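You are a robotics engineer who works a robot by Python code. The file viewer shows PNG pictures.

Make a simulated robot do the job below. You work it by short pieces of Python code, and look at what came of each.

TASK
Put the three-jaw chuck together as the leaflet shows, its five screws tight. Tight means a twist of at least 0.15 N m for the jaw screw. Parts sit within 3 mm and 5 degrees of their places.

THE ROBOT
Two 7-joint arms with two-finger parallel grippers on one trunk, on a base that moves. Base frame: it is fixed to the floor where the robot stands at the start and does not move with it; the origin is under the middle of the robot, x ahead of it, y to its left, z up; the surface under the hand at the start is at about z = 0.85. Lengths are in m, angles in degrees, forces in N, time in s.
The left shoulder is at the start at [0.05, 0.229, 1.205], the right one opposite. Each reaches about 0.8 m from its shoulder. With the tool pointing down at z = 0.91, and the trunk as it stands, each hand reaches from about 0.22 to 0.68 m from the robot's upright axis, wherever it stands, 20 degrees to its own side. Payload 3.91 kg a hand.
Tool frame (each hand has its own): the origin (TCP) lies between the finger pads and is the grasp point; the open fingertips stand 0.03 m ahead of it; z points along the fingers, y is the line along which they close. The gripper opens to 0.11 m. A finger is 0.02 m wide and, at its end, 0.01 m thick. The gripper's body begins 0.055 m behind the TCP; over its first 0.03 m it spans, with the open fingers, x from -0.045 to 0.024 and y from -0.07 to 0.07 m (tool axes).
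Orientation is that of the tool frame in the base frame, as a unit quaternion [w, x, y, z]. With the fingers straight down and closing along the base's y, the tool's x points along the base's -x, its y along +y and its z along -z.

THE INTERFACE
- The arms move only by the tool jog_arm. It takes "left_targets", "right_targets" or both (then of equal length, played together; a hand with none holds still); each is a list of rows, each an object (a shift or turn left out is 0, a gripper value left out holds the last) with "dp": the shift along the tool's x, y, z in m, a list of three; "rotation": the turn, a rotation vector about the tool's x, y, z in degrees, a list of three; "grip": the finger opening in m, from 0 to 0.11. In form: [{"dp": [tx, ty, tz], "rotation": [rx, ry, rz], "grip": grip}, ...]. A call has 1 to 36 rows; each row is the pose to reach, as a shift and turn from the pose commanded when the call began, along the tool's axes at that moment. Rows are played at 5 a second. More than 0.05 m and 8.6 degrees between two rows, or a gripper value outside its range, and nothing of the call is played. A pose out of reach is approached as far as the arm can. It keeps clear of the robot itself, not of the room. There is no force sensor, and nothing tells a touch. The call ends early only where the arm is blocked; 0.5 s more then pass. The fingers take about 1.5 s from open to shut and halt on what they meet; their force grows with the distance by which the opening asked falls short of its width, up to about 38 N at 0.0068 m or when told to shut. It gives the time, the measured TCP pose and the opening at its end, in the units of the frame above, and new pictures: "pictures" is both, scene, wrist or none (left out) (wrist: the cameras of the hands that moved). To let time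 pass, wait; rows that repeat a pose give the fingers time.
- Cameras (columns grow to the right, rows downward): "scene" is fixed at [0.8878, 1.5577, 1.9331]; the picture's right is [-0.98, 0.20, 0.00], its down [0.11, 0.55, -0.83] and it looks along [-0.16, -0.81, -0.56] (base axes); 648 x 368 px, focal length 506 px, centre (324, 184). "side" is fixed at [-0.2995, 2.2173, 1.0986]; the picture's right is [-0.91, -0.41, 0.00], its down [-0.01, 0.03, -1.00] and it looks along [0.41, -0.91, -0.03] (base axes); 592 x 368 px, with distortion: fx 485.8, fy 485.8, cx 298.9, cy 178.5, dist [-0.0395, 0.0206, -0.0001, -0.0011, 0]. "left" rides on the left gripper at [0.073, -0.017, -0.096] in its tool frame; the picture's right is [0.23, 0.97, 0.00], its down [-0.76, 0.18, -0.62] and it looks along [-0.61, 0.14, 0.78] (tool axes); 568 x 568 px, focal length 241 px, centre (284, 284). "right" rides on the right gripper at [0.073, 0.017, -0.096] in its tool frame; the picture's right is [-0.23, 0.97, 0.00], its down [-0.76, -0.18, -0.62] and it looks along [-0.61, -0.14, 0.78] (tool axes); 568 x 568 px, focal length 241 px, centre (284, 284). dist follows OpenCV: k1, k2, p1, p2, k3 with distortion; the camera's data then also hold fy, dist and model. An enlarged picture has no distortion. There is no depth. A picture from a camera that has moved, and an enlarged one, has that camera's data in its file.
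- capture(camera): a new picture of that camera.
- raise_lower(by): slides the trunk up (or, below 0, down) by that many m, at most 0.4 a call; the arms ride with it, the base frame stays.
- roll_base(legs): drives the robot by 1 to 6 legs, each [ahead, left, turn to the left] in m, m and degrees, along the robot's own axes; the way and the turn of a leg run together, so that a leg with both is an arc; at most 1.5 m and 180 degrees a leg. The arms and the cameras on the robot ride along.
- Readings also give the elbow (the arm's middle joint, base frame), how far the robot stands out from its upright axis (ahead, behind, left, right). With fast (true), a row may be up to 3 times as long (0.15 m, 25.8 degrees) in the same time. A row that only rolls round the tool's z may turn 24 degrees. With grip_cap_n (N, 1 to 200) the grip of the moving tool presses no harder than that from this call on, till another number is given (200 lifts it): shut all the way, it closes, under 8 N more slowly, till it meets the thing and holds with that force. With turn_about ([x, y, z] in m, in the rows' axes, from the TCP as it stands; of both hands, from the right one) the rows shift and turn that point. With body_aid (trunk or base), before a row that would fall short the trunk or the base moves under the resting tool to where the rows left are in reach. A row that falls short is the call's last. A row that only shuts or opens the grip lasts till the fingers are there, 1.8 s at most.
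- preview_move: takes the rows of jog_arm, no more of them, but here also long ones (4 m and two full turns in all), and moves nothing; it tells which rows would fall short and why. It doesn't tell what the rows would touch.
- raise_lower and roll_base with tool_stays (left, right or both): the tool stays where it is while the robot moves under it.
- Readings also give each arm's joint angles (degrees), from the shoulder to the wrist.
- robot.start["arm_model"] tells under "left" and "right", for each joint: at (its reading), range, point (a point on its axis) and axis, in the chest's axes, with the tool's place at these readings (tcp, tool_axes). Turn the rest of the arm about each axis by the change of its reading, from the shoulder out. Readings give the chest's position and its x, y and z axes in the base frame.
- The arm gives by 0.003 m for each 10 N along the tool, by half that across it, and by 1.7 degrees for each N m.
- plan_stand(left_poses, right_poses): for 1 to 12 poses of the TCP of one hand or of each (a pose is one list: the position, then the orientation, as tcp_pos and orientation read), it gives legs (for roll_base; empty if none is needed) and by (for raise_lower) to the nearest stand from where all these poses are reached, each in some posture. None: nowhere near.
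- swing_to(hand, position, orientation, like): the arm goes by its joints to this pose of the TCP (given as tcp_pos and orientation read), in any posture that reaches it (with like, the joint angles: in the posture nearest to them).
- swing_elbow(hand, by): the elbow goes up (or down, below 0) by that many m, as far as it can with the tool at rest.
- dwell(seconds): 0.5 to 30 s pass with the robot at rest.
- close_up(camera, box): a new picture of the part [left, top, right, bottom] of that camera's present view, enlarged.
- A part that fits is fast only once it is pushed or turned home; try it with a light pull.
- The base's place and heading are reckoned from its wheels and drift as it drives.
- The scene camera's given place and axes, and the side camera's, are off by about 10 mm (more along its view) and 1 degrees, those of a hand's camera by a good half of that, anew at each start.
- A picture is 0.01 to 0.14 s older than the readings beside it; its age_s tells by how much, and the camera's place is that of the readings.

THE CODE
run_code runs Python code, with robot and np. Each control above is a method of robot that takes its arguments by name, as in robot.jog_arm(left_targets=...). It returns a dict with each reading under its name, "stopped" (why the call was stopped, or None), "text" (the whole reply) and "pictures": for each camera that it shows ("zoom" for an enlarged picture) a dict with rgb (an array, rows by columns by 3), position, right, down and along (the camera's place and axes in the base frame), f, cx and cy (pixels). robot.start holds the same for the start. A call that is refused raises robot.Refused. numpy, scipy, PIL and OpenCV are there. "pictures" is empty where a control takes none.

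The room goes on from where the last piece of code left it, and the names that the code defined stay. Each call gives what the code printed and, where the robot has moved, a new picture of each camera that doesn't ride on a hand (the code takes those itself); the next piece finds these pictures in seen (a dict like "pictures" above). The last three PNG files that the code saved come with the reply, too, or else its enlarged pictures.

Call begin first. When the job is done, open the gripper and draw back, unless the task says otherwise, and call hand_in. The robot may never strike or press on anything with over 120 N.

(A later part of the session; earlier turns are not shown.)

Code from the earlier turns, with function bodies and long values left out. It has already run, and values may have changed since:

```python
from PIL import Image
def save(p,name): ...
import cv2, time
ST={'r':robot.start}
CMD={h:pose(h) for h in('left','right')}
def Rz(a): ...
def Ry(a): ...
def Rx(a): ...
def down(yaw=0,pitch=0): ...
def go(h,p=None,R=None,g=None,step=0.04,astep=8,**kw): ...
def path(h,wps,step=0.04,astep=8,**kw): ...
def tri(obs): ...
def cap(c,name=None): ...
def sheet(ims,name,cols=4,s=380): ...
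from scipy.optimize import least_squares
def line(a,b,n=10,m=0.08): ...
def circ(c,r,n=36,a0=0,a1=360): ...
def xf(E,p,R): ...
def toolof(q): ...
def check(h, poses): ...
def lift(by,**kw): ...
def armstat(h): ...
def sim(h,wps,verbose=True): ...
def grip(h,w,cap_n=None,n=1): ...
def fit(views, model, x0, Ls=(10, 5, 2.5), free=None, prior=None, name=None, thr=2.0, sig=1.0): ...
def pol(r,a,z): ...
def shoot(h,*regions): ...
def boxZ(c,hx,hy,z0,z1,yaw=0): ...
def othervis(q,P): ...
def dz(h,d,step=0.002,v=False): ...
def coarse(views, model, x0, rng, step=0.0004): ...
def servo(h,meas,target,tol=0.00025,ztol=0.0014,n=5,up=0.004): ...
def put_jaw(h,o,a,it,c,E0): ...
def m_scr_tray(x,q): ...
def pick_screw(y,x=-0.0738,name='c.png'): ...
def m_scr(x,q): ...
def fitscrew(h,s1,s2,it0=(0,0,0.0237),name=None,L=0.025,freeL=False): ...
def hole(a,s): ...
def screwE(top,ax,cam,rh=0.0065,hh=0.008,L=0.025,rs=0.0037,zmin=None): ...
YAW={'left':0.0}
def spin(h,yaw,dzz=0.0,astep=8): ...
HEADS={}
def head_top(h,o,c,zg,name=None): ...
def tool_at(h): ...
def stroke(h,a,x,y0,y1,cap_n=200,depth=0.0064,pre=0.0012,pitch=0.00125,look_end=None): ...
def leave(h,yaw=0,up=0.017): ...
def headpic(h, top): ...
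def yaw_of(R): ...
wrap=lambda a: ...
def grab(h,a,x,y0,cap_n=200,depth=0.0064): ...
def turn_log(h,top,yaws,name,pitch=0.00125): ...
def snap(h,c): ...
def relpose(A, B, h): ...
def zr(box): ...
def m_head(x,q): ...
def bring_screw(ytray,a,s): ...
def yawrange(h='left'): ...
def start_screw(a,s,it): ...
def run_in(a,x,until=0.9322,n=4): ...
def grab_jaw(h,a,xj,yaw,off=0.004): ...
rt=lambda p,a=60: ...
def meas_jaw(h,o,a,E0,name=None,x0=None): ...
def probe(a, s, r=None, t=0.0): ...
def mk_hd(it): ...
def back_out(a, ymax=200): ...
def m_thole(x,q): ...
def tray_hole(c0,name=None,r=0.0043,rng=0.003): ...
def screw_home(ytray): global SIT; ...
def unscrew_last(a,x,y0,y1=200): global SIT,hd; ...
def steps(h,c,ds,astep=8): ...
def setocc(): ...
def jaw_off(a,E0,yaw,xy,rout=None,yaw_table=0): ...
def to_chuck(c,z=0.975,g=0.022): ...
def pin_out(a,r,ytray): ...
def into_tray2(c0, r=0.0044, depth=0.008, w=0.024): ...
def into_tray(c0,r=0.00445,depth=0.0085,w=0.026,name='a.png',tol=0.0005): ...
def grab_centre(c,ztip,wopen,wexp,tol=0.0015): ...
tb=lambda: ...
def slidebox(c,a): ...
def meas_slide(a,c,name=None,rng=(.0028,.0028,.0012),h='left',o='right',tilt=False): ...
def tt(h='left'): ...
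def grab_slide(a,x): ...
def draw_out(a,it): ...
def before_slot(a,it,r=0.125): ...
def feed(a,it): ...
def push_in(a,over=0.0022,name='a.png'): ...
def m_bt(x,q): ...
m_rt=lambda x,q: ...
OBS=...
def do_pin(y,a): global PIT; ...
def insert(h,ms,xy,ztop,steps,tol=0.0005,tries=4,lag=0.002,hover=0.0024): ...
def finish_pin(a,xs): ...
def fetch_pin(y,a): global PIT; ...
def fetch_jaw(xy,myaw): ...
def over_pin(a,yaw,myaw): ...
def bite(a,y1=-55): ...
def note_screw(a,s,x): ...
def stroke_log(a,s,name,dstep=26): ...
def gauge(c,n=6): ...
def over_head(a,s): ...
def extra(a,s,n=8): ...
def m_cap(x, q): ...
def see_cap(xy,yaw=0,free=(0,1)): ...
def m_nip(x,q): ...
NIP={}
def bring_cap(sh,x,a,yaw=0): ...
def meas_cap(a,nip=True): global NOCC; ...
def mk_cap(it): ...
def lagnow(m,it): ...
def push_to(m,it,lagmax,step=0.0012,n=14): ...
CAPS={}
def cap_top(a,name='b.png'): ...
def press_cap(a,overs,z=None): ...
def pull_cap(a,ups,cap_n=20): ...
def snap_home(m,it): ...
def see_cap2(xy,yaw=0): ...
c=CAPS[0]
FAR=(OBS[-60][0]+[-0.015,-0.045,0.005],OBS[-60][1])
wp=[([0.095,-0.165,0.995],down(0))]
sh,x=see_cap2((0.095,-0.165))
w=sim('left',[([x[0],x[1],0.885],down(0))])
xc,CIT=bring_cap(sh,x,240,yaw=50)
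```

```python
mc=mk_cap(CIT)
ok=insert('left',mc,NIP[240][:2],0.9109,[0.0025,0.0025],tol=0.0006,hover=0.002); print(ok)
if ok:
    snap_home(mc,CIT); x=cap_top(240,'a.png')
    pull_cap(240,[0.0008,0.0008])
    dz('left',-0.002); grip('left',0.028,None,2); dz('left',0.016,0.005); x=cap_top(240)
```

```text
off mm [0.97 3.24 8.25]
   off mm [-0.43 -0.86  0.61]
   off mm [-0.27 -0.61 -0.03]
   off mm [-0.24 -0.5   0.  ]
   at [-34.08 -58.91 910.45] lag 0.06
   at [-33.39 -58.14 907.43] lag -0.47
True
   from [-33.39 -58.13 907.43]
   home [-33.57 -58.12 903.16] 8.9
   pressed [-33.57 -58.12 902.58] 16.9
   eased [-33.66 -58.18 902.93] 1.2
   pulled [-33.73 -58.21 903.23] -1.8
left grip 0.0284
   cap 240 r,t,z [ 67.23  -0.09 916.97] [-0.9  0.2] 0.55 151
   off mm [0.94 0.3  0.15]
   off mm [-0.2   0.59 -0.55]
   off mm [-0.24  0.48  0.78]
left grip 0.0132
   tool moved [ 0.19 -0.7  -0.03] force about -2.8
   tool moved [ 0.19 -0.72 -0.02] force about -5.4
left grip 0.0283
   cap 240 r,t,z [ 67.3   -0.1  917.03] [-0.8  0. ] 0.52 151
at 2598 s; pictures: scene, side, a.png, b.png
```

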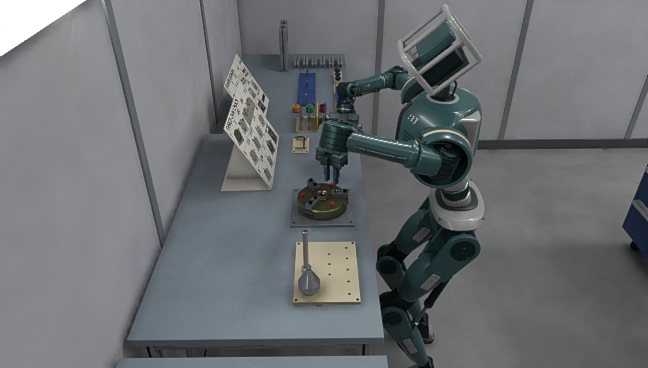

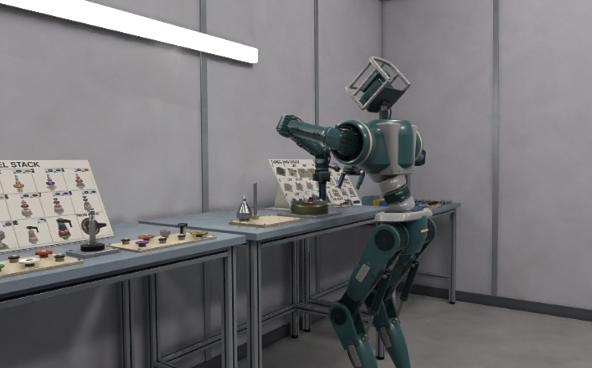

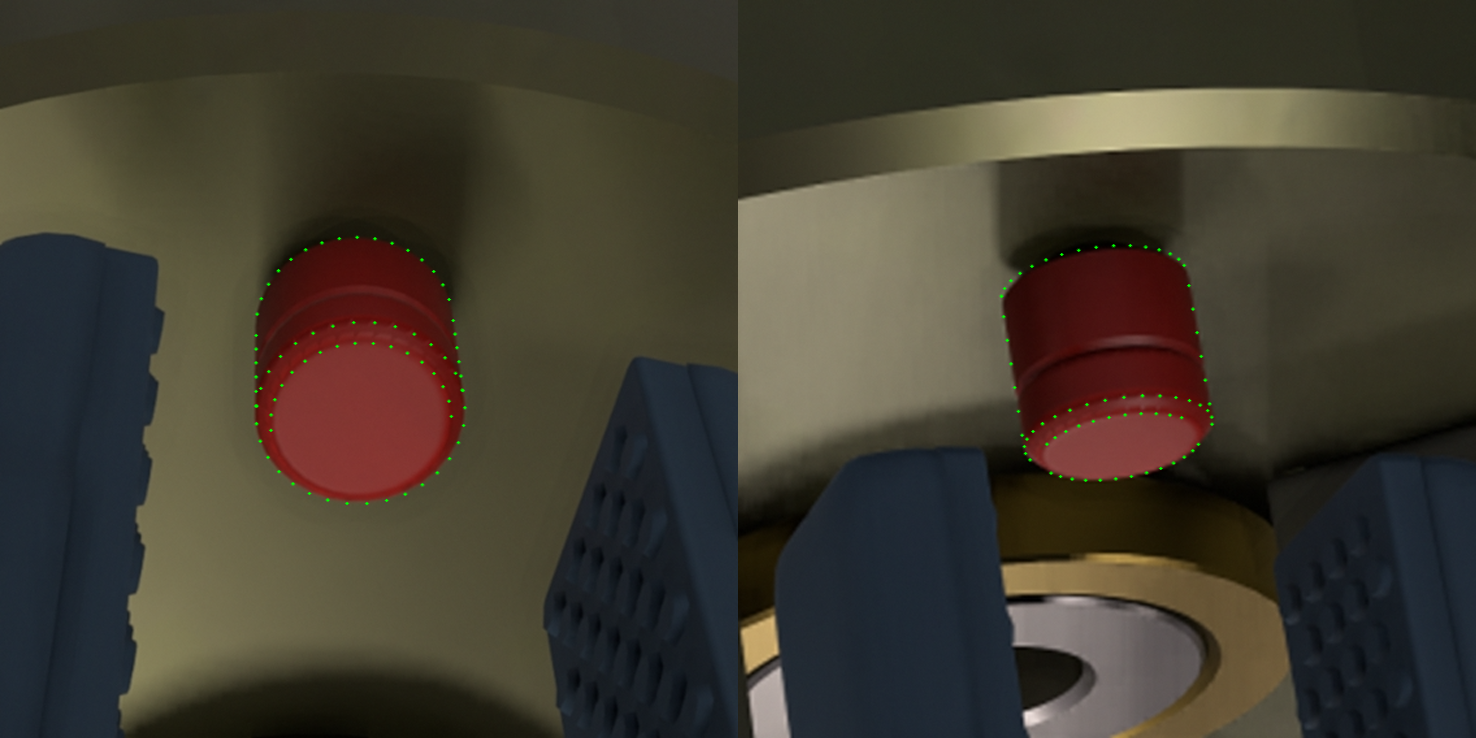

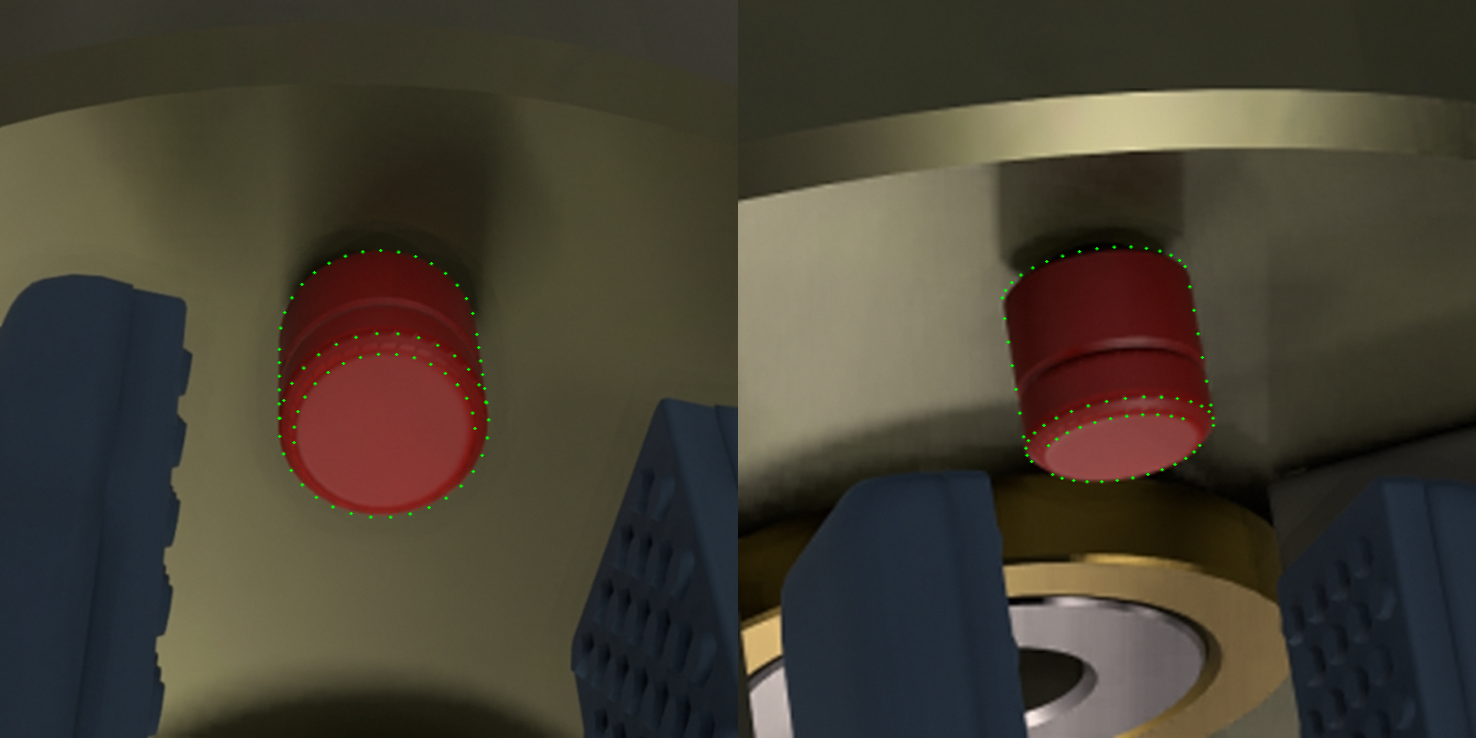

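```python
press_cap(240,[0.002,0.005,0.008,0.011])
s=shoot('right',(CAPS[240][:3]-[0,0,0.006],0.04)); save(s[1],'a.png')
dz('left',0.02,0.004); grip('left',0.028,None,2); x=cap_top(240)
```

```text
left grip 0.0
   off mm [-0.98 -0.16  3.72]
   off mm [-0.   -0.25  0.25]
   tips at [-33.85 -58.61 917.1 ] force about 6.9
   tips at [-33.79 -58.57 916.9 ] force about 16.2
   tips at [-33.72 -58.98 916.89] force about 26.2
   tips at [-33.56 -59.   916.83] force about 36.0
left grip 0.028
   cap 240 r,t,z [ 67.27  -0.08 917.02] [-0.8  0.1] 0.57 150
at 2606 s; pictures: scene, side, a.png, b.png
```

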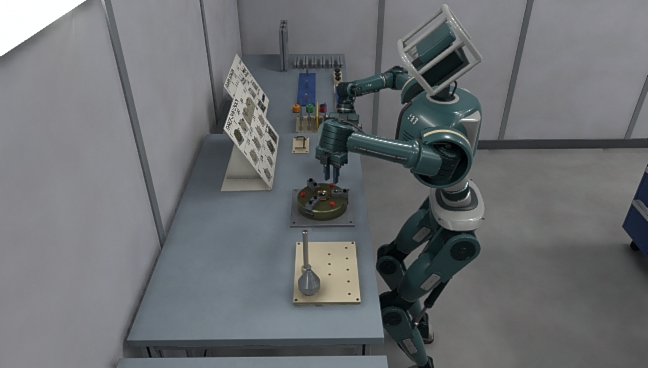

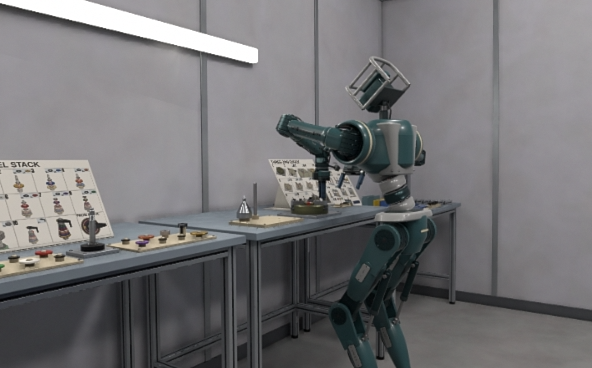

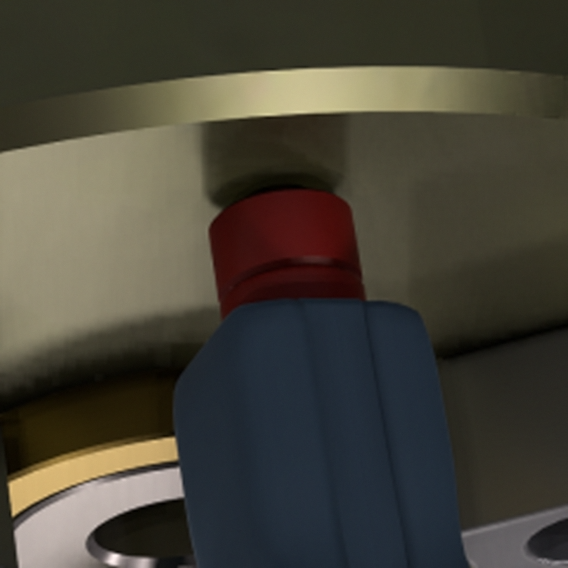

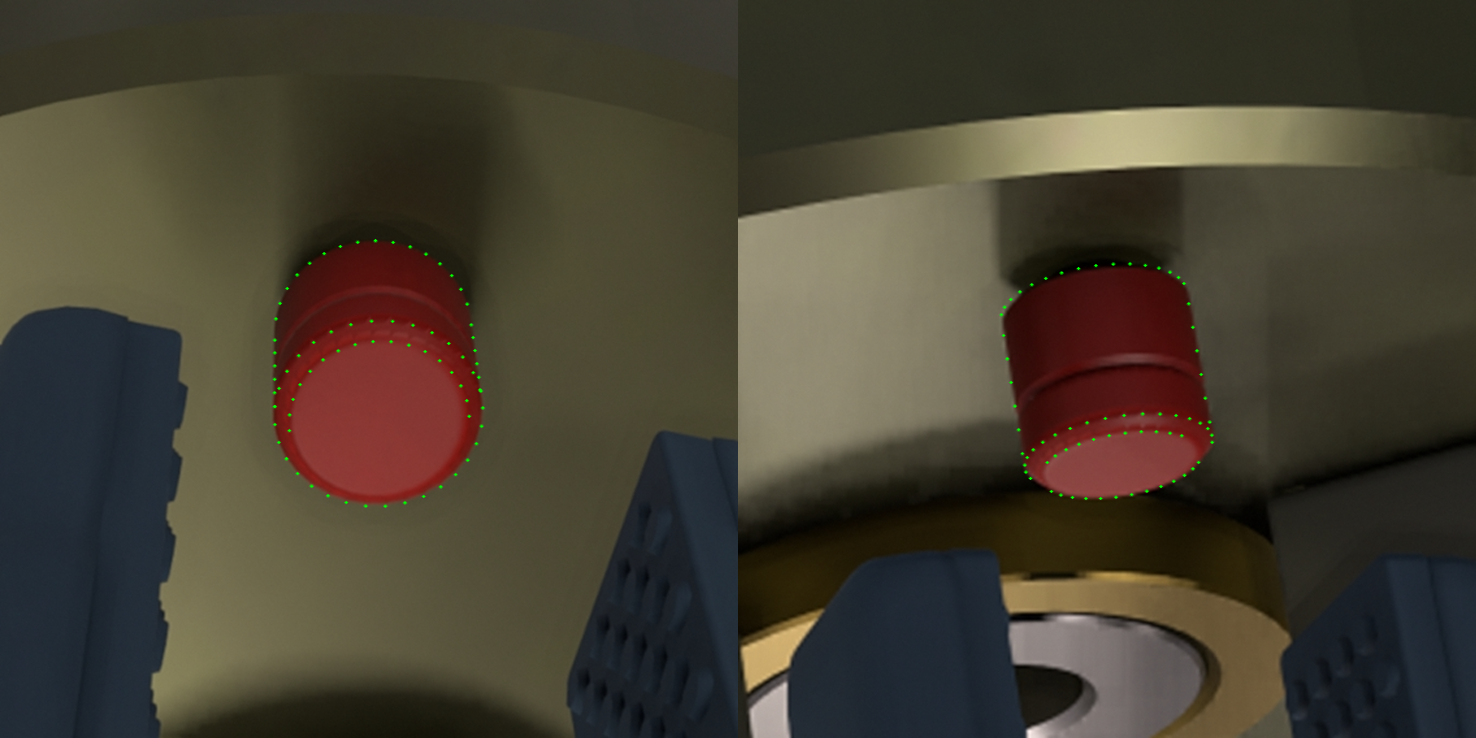

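```python
HEADS[('cap',240)]=boxZ(CAPS[240],.0069,.0069,.902,CAPS[240][2])
im=np.array(Image.open('p11.png').convert('RGB')); print(im.shape)
im2=np.clip(im.astype(float)*1.5,0,255).astype(np.uint8)
Image.fromarray(cv2.resize(im2[100:700,30:730],None,fx=2.2,fy=2.2,interpolation=cv2.INTER_CUBIC)).save('a.png')
```

```text
(800, 800, 3)
at 2606 s; pictures: a.png
```

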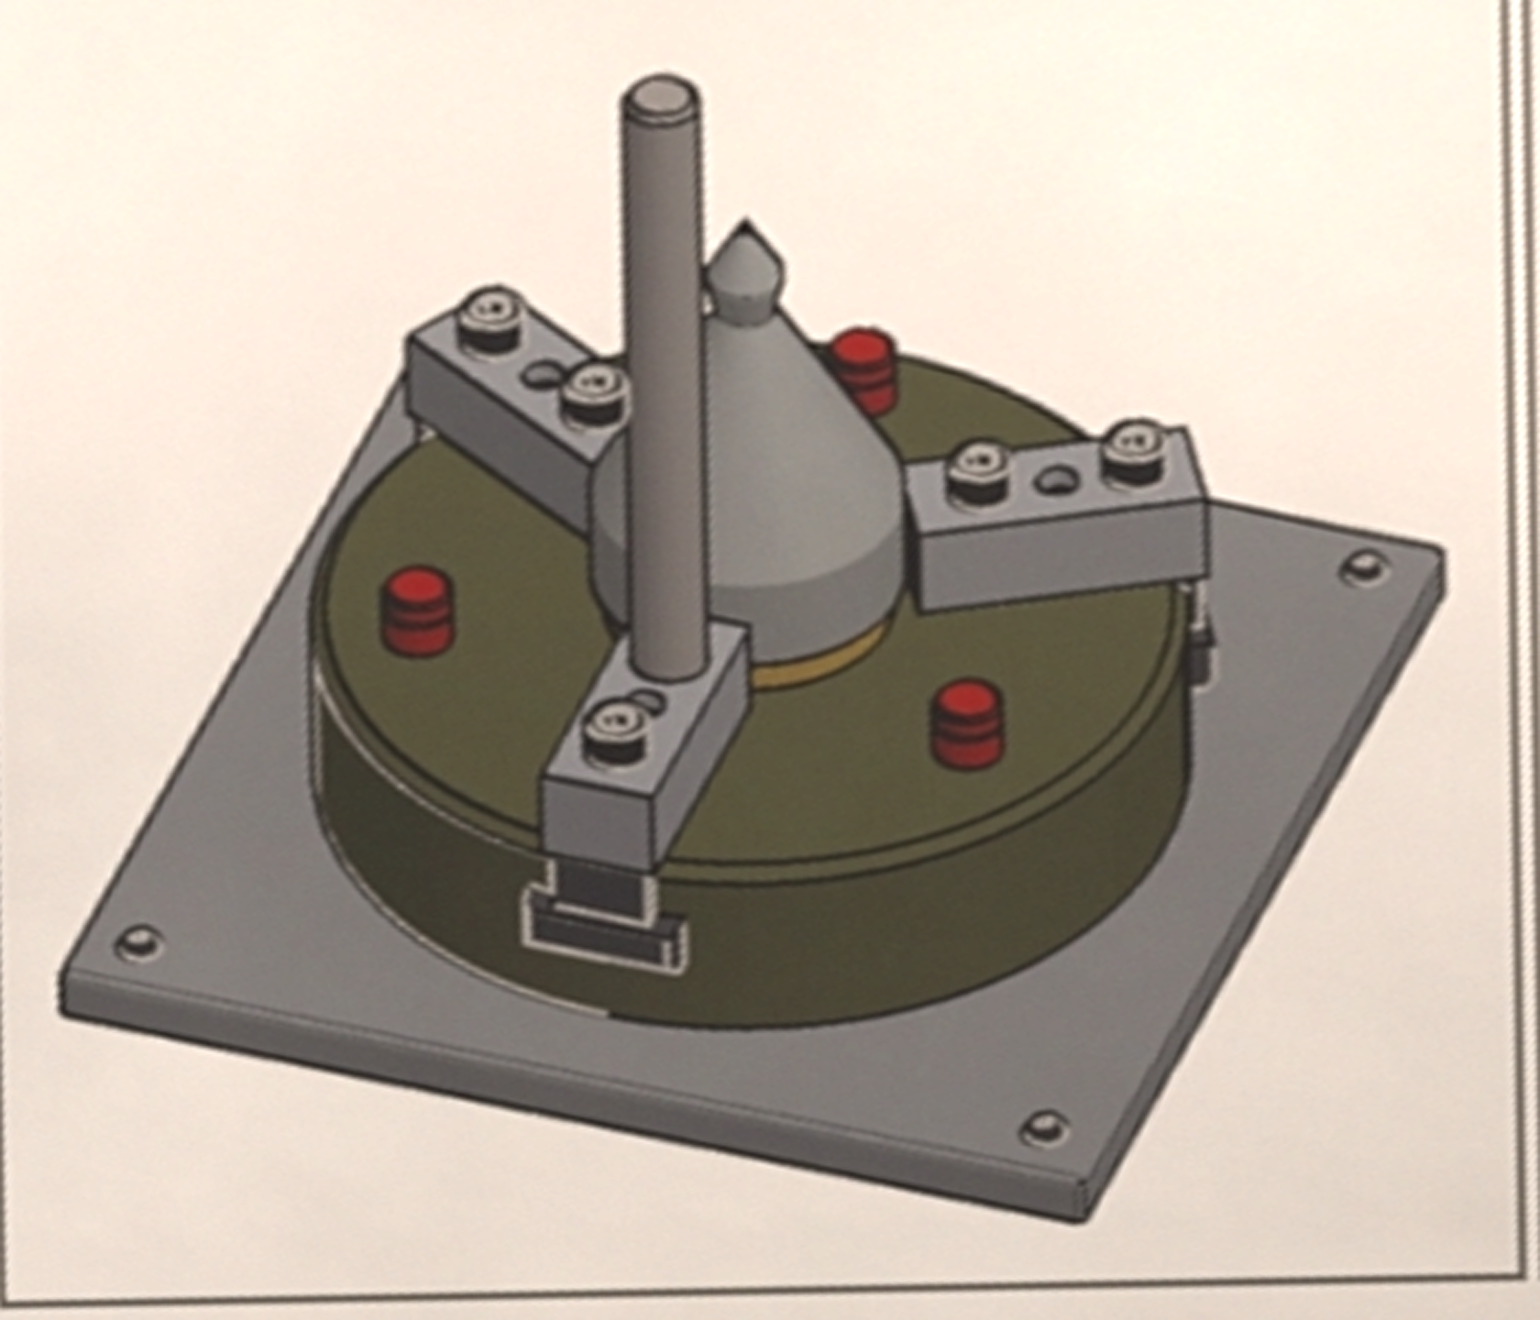

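```python
def J(a,r,t,z): return Rz(a)@np.array([r,t,0])+[0,0,z]
pts=[(J(180,78.4,0,930.6),(616,720)),(J(60,78.4,0,930.6),(491,308)),(J(60,46.4,0,930.6),(594,383)),(J(-60,46.4,0,930.6),(980,461)),(J(-60,78.4,0,930.6),(1134,441)),
(J(60,62.4,0,922.6),(543,375)),(J(-60,62.4,0,922.6),(1057,480)),(J(180,90.4,-11.5,922.6),(546,777)),(J(180,90.4,11.5,922.6),(652,795)),(J(180,90.4,11.5,902.6),(654,873)),
(J(-60,32.4,-11.5,922.6),(922,535)),(J(-60,90.4,-11.5,922.6),(1206,499)),(J(-60,32.4,-11.5,902.6),(922,611)),(J(-60,90.4,-11.5,902.6),(1208,577)),(J(60,90.4,11.5,922.6),(409,338)),(J(60,90.4,11.5,902.6),(409,413)),(J(180,32.4,11.5,922.6),(748,629)),(J(180,32.4,11.5,902.6),(749,707))]
P3=np.array([p for p,_ in pts])-[0,0,915]; U2=np.array([u for _,u in pts],float)
def prj(y,P):
    A=y[:8].reshape(2,4); w=1+P@y[8:11]*1e-4; return (P@A[:,:3].T)/w[:,None]+A[:,3]
y0=np.r_[np.linalg.lstsq(np.c_[P3,np.ones(len(P3))],U2,rcond=None)[0].T.ravel(),0,0,0]
s=least_squares(lambda y:np.r_[(prj(y,P3)-U2).ravel(),y[8:]*0.3],y0); yL=s.x; print(np.round(yL,2),np.round(s.fun,1))
for nm,xy_,u in [('cap120',J(120,67.5,0,0),(418,586)),('cap240',J(240,67.5,0,0),(968,699)),('cap0',J(0,67.5,0,0),(863,349)),('cone tip',np.zeros(3),(745,220)),('rod top',J(180,46.4,0,0),(661,94))]:
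    r=least_squares(lambda z:prj(yL,np.array([[xy_[0],xy_[1],z[0]]]))[0]-u,[0.]); print(nm,round(r.x[0]+915,1),np.round(r.fun,1))
```

```text
[  1.68  -4.74  -0.09 749.42  -2.95  -0.96  -3.87 551.06  -1.03  -0.4
   0.37] [ 1.4  0.4 -0.4  0.4  2.1  0.2 -2.6 -0.2  1.9 -0.8  1.1  1.9  0.4  1.5
 -1.8 -1.9  0.2  1.8 -0.   0.6 -2.8  0.7  0.1 -0.6 -0.8  2.1  0.2 -1.2
 -1.5 -2.4  0.1  0.4  0.8 -1.1  1.6 -1.9 -0.3 -0.1  0.1]
cap120 917.2 [-2.  0.]
cap240 916.8 [ 0.2 -0. ]
cap0 915.4 [ 0.6 -0. ]
cone tip 1000.8 [-3.3  0.1]
rod top 1069.7 [-2.5  0.1]
at 2606 s; pictures: none, as the robot has not moved
```

```python
go('left',CMD['left'][0]*[1,1,0]+[0,0,1.0],None,step=0.02,verbose=False); spin('left',0,astep=15)
go('left',[-0.03,0.05,1.02],None,step=0.03,verbose=False)
lift(0.04,tool_stays='both'); armstat('left'); print(ST['r']['left_joint angles'])
go('right',*OBS[-60],verbose=False)
wp=[([-0.07,0.2,1.05],down(0),0.11),([-0.07,0.42,1.05],down(0)),([-0.07,0.42,0.96],down(0))]
w=sim('left',wp)
```

```text
None [-0.4081 -0.0042  1.2152] [0.418, 0.295, 0.435, 0.591]
shoulder [-0.3395  0.22    1.2152] elbow [-0.063   0.3384  1.2928] wrist [-0.0303  0.0508  1.2117] [(0.16, 'body', 'chuck'), (0.175, 'flange', 'chuck'), (0.188, 'cam', 'chuck'), (0.222, 'body', 'table')] chest z 1.2152070648518145
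[107.7, 30.4, -110.0, 117.1, -81.1, 74.0, -92.6]
worst (0.08725961410155539, 'body', 'rod', array([-0.07,  0.42,  0.96])) end j [ 113.  101. -123.  120.  -99.   83. -155.] elbow [-0.3473  0.5295  1.1888]
at 2612 s; pictures: scene, side
```

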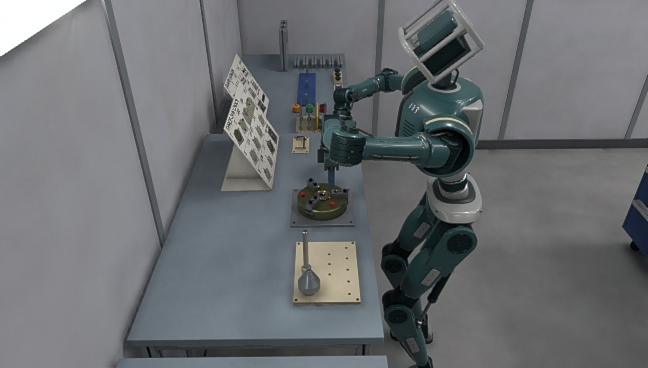

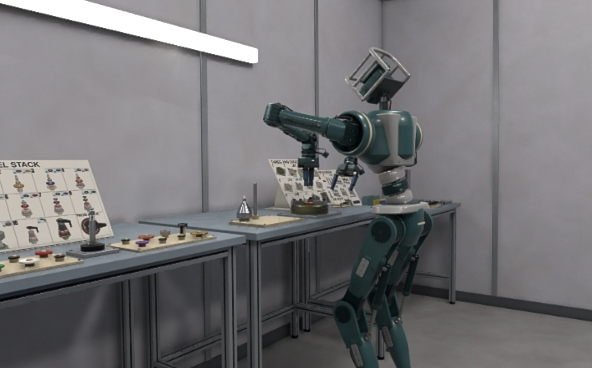

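```python
CC=np.array([0.05,0.42,0.92]); RC=np.array([0.052,0.336,0.94])
wp=[([-0.06,0.2,1.05],down(10),0.11),([-0.045,0.33,1.0],down(35,20))]
w=sim('left',wp); assert w[0]>0.02
path('left',wp,step=0.03,verbose=False); V1=shoot('left',(CC,0.15),(RC,0.2))
wp=[([-0.05,0.42,0.99],down(8,20))]
w=sim('left',wp); assert w[0]>0.02
path('left',wp,step=0.03,verbose=False); V2=shoot('left',(CC,0.15),(RC,0.2)); YAW['left']=8
sheet([V1[0],V1[1],V1[2],V2[0],V2[1],V2[2]],'a.png',3,568); print(ST['r']['left_joint angles'])
```

```text
worst (0.07683863858212775, 'body', 'rod', array([-0.045,  0.33 ,  1.   ])) end j [ 113.   88. -123.  138. -117.   84.  -87.] elbow [-0.2844  0.5258  1.2162]
worst (0.07588327146625323, 'body', 'rod', array([-0.046,  0.353,  0.998])) end j [ 110.  109. -116.  129. -111.   72. -144.] elbow [-0.3926  0.5243  1.1795]
[111.4, 109.0, -118.0, 128.5, -111.5, 71.9, -143.9]
at 2616 s; pictures: scene, side, a.png
```

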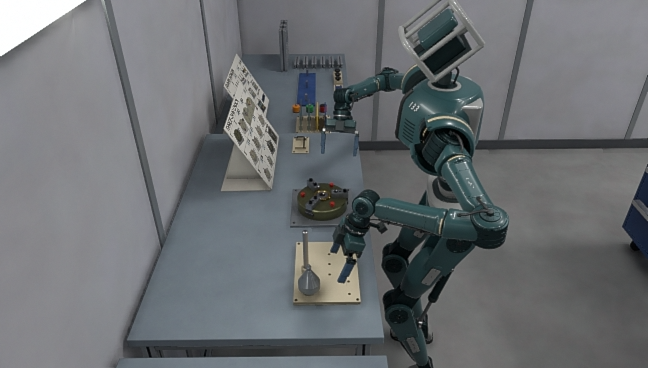

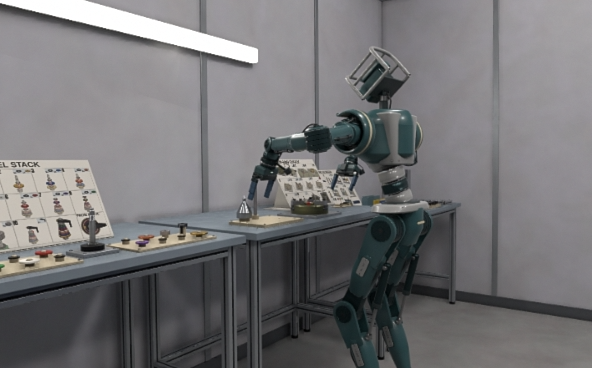

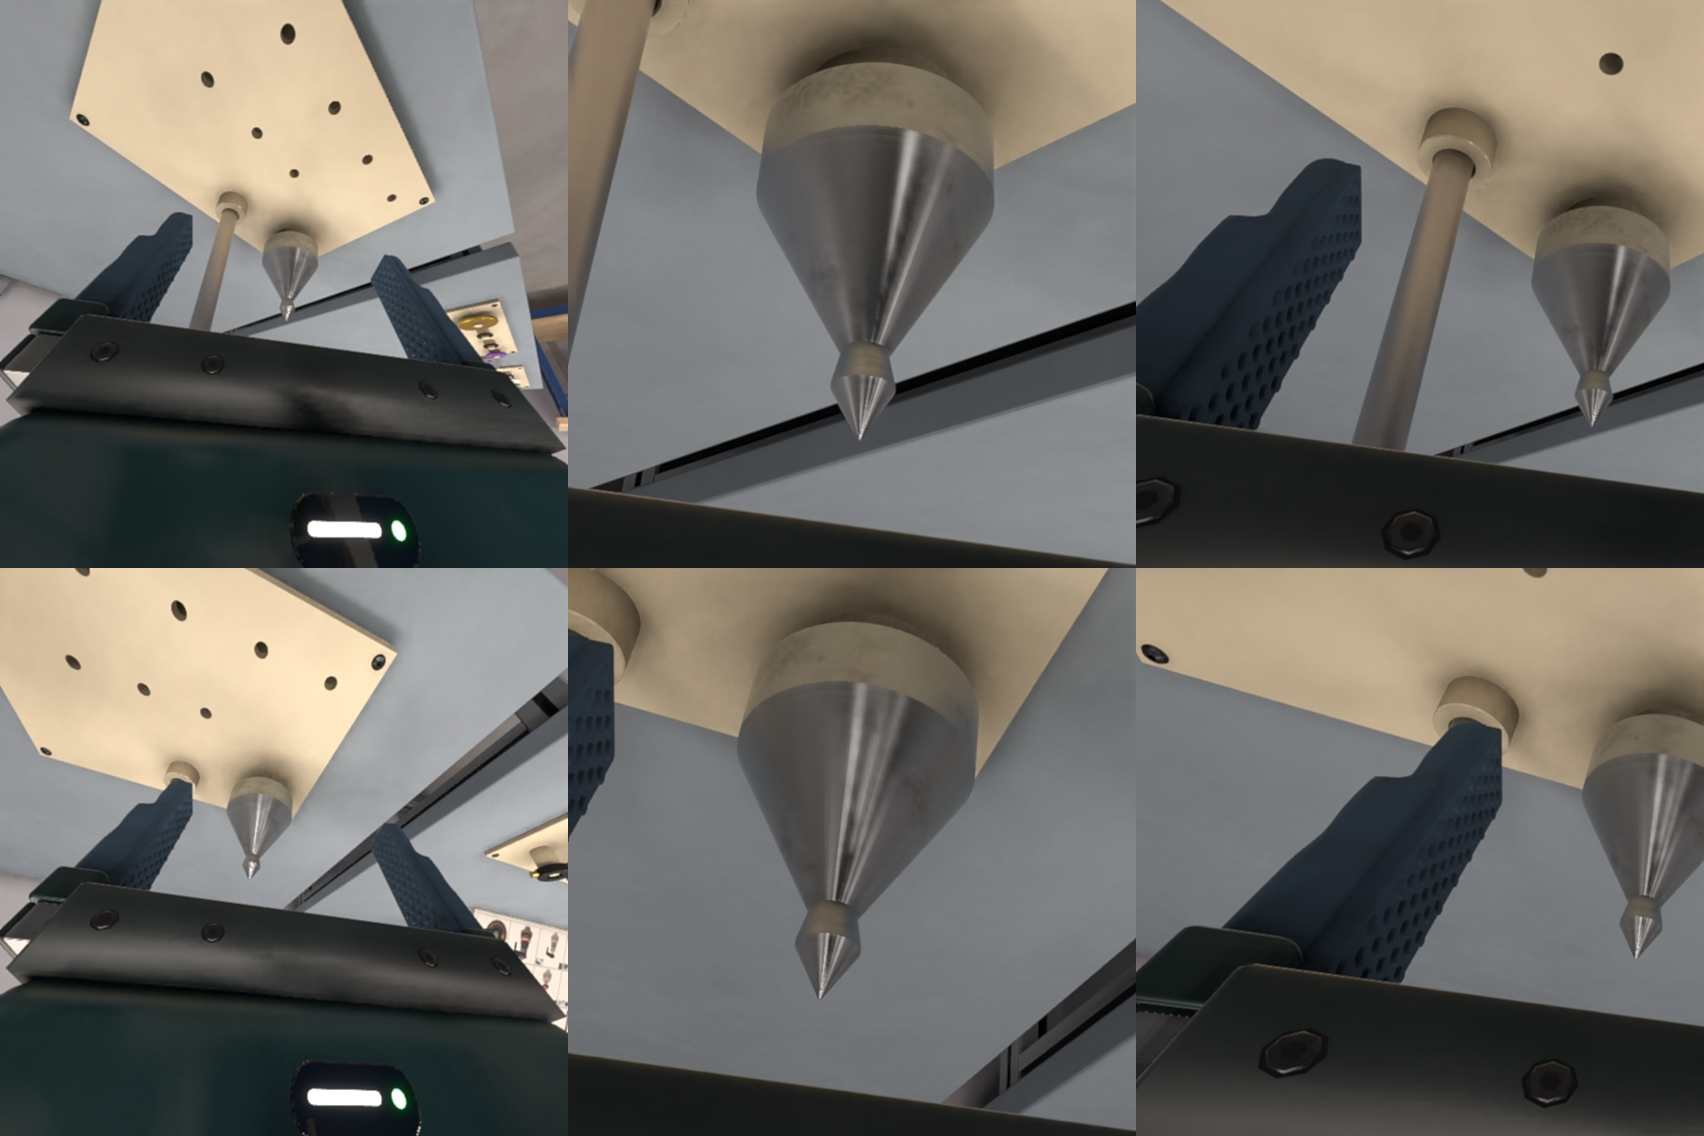

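```python
def revE(c,prof,cam,ax=None,n=40,ns=8,circles=None):
    # solid of revolution; prof: rows (r,z) with rising z
    R=np.eye(3) if ax is None else ax; cl=R.T@(cam-c); D=np.hypot(cl[0],cl[1]); ph=np.degrees(np.arctan2(cl[1],cl[0])); Es=[]; V=[]
    prof=np.array(prof,float)
    for i,(r,z) in enumerate(prof):
        if r>1e-4 and (circles is None or i in circles): m=n if r>0.015 else n//2; Es.append(circ([0,0,z],r,m)); V.append(np.ones(m,bool))
    for (r0,z0),(r1,z1) in zip(prof[:-1],prof[1:]):
        if z1-z0<0.0015: continue
        k=(r1-r0)/(z1-z0); cs=(r0+k*(cl[2]-z0))/D; al=np.degrees(np.arccos(np.clip(cs,-.999,.999)))
        for s in(-1,1): Es.append(line(pol(r0,ph+s*al,z0),pol(r1,ph+s*al,z1),ns,.08)); V.append(np.full(ns,abs(cs)<0.95))
    E=np.vstack(Es); V=np.concatenate(V); d=cl-E[:,:3]; d/=np.linalg.norm(d,axis=1)[:,None]
    Q=E[:,None,:3]+d[:,None]*np.r_[np.arange(0.001,0.02,0.001),np.arange(0.02,0.12,0.003)][None,:,None]
    ins=(np.hypot(Q[...,0],Q[...,1])<np.interp(Q[...,2],prof[:,1],prof[:,0],0,0)-0.00025).any(1)
    return xf(E,c,R),V&~ins
def cone_prof(x): return [(x[5],0),(x[5],x[6]),(x[7],x[8]),(x[9],x[10]),(0,x[11])]
def m_cone(x,q):
    E,V=revE(x[:3],cone_prof(x),q['position'],Rx(x[3])@Ry(x[4])); return E,V&othervis(q,E[:,:3])
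wp=[([-0.03,0.42,1.06],down(15,5)),([0.03,0.42,1.06],down(20,0))]
w=sim('left',wp); assert w[0]>0.02
path('left',wp,step=0.03,verbose=False); V3=shoot('left',(CC,0.13),(RC+[0,0,0.03],0.16)); YAW['left']=20
tips=[(V1[1],(860-568,440)),(V2[1],(820-568,999-568))]
save(V3[1],'b.png')
```

```text
worst (0.09475793324838719, 'body', 'rod', array([-0.043,  0.42 ,  1.013])) end j [ 114.   82. -111.  101.  -86.   92. -137.] elbow [-0.2539  0.5184  1.2384]
at 2617 s; pictures: scene, side, b.png
```

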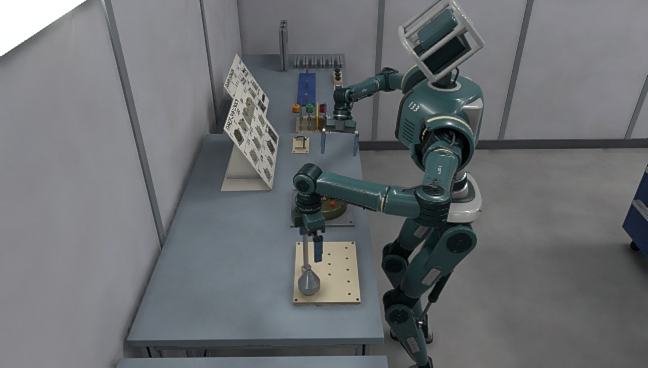

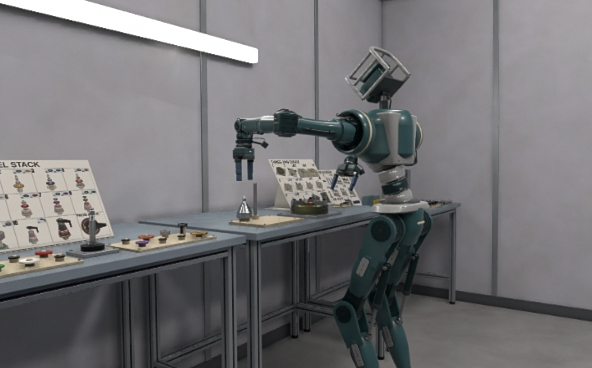

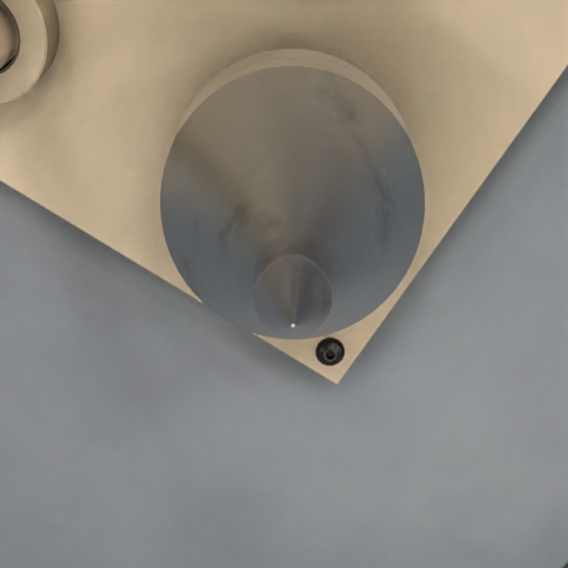

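```python
X,e=tri([(V1[1],292,440),(V2[1],252,431),(V3[1],293,326)]); print(np.round(X*1000,1),e)
x0=np.r_[X[:2],X[2]-0.090,0,0,0.0315,0.020,0.0055,0.068,0.0075,0.077,0.090]
xk,e,n=fit([V1[1],V2[1],V3[1]],m_cone,x0,Ls=(20,12,6,3),free=[0,1,2,5,6,7,8,9,10,11],name='a.png',thr=1.5,sig=1.2)
print(np.round(xk*1000,2),e,n)
```

```text
[ 40.4 415.7 967.7] [0.81, 1.56, 1.05]
[ 40.46 415.56 878.97   0.     0.    31.59  20.85   5.87  66.57   7.85
  75.87  87.79] 0.5665094016057342 364
at 2617 s; pictures: none, as the robot has not moved
```

View /workdir/runs/start0/a.png

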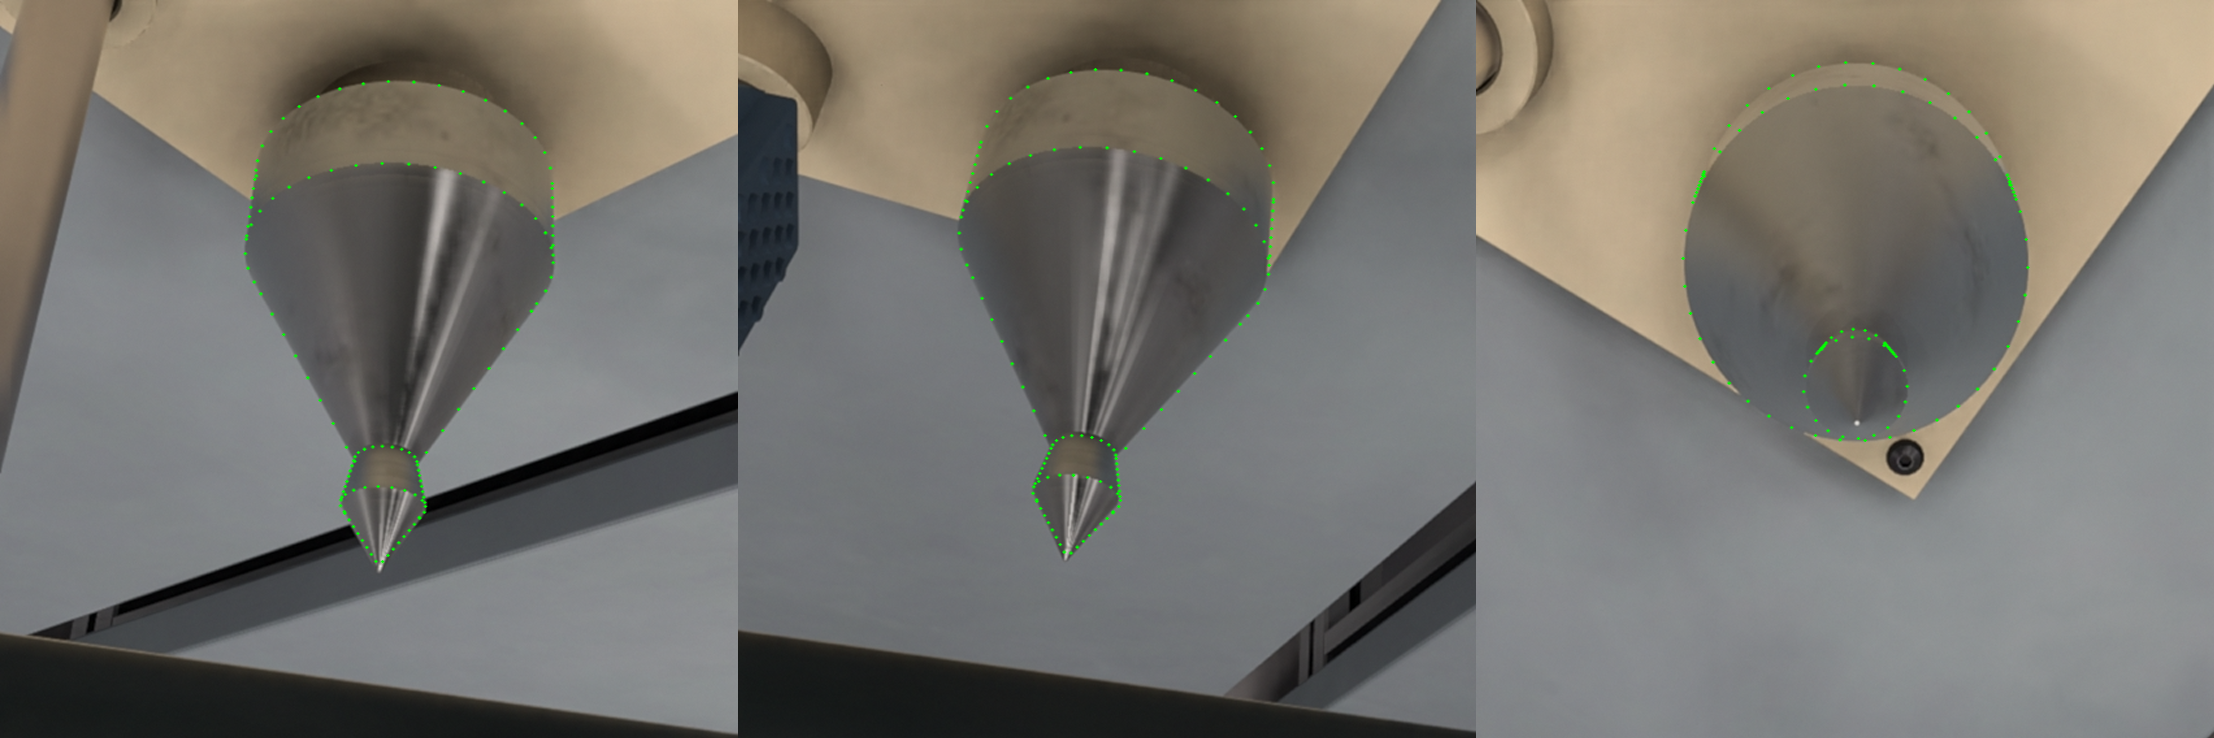

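```python
xk[5]=0.0315; xk[11]=0.0885
def rod_prof(x): return [(x[5],-x[6]),(x[5],-x[7]),(x[5]-x[7],0)]
def m_rod(x,q):
    E,V=revE(x[:3],rod_prof(x),q['position'],Rx(x[3])@Ry(x[4]),ns=30,circles=(1,2)); return E,V&othervis(q,E[:,:3])
save(V3[2],'b.png')
wp=[([xk[0],xk[1],1.03],down(20),0.04),([xk[0],xk[1],1.005],down(20))]
w=sim('left',wp); assert w[0]>0.02
path('left',wp,step=0.015,verbose=False)
sh=shoot('left',(xk[:3]+[0,0,0.05],0.11))
x,e,n=fit([sh[1]],m_cone,coarse([sh[1]],m_cone,xk,(.003,.003,0)),Ls=(6,3),free=[0,1,2],name='a.png',thr=1.5,sig=1.2); print(np.round(x[:3]*1000,2),e,n, np.round(toolof(sh[0])[0]*1000,2))
save(sh[0],'c.png')
```

```text
worst (0.042765279391107254, 'body', 'rod', array([0.04 , 0.416, 1.005])) end j [ 105.   80. -112.   99.  -88.   83. -137.] elbow [-0.241   0.5148  1.2316]
[ 40.27 414.97 878.51] 0.29450296566210515 101 [  41.45  414.77 1003.85]
at 2620 s; pictures: scene, side, b.png, a.png, c.png
```

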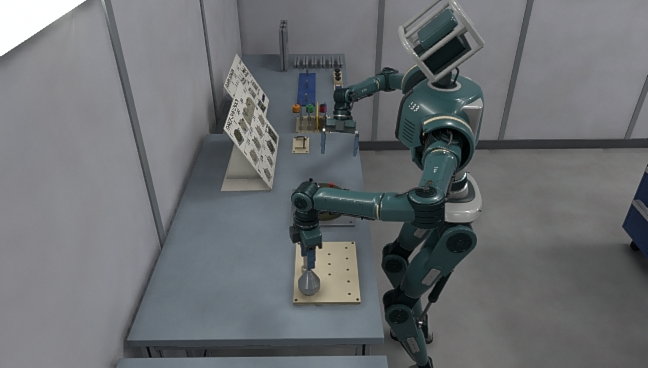

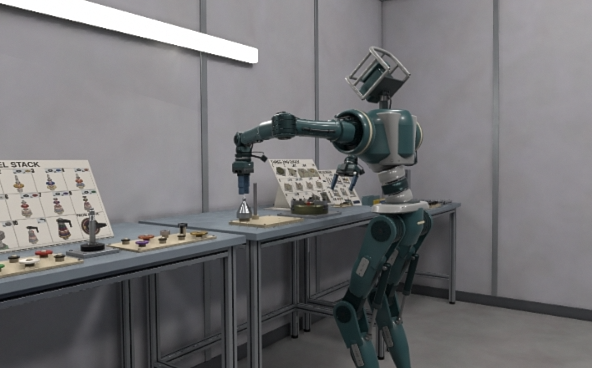

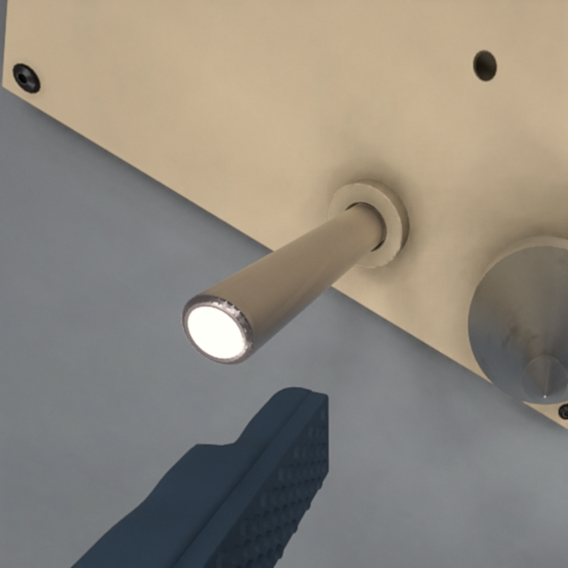

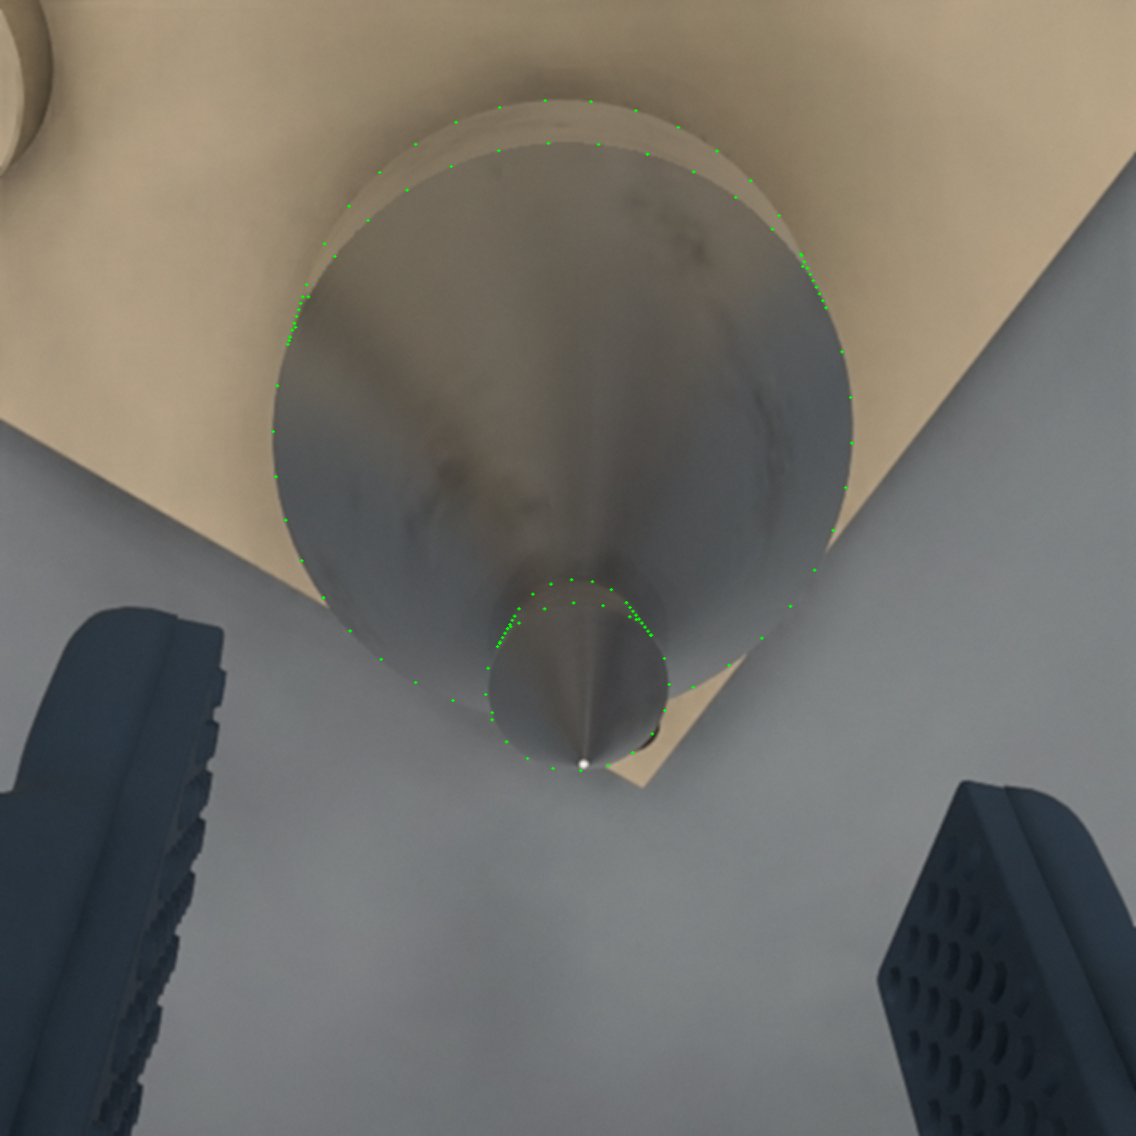

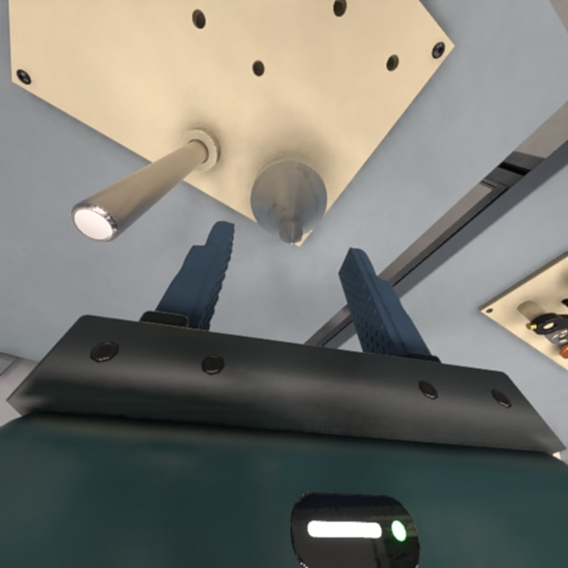

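```python
RT,e=tri([(V3[2],217,333),(sh[0],94,224)]); print('rod top',np.round(RT*1000,1),e)
x0=np.r_[RT,0,0,0.0077,0.13,0.0015]
V4=shoot('left',(RT-[0,0,0.04],0.14))
xr,e,n=fit([V1[2],V3[2],V4[1]],m_rod,x0,Ls=(12,6,3),free=[0,1,2,3,4,5,7],name='b.png',thr=1.5,sig=1.2); print(np.round(xr[:3]*1000,2),xr[3:5],xr[5:]*1000,e,n)
assert xr[2]<1.022
def cone_rel():
    sh=shoot('left',(x[:3]+[0,0,0.05],0.11))
    xx,e,n=fit([sh[1]],m_cone,coarse([sh[1]],m_cone,x,(.002,.002,0)),Ls=(6,3),free=[0,1,2],name='a.png',thr=1.5,sig=1.2)
    return toolof(sh[0])[0]-xx[:3]
tgt=np.array([0,0,0.0759-0.0085+0.0305])
go('left',CMD['left'][0]+tgt+[0,0,0.004]-cone_rel(),None,g=0.036,step=0.006,verbose=False)
print(servo('left',cone_rel,tgt,tol=0.0007,ztol=0.0009,n=5,up=0.003))
```

```text
rod top [  51.4  335.6 1014.4] [2.26, 1.43]
[  51.03  335.66 1015.38] [-0.0692  0.2908] [  7.5886 130.       1.6936] 0.6538340801070854 248
   off mm [ 0.4  -0.34  3.75]
   off mm [ 0.52 -0.37 -0.06]
True
at 2622 s; pictures: scene, side, a.png
```

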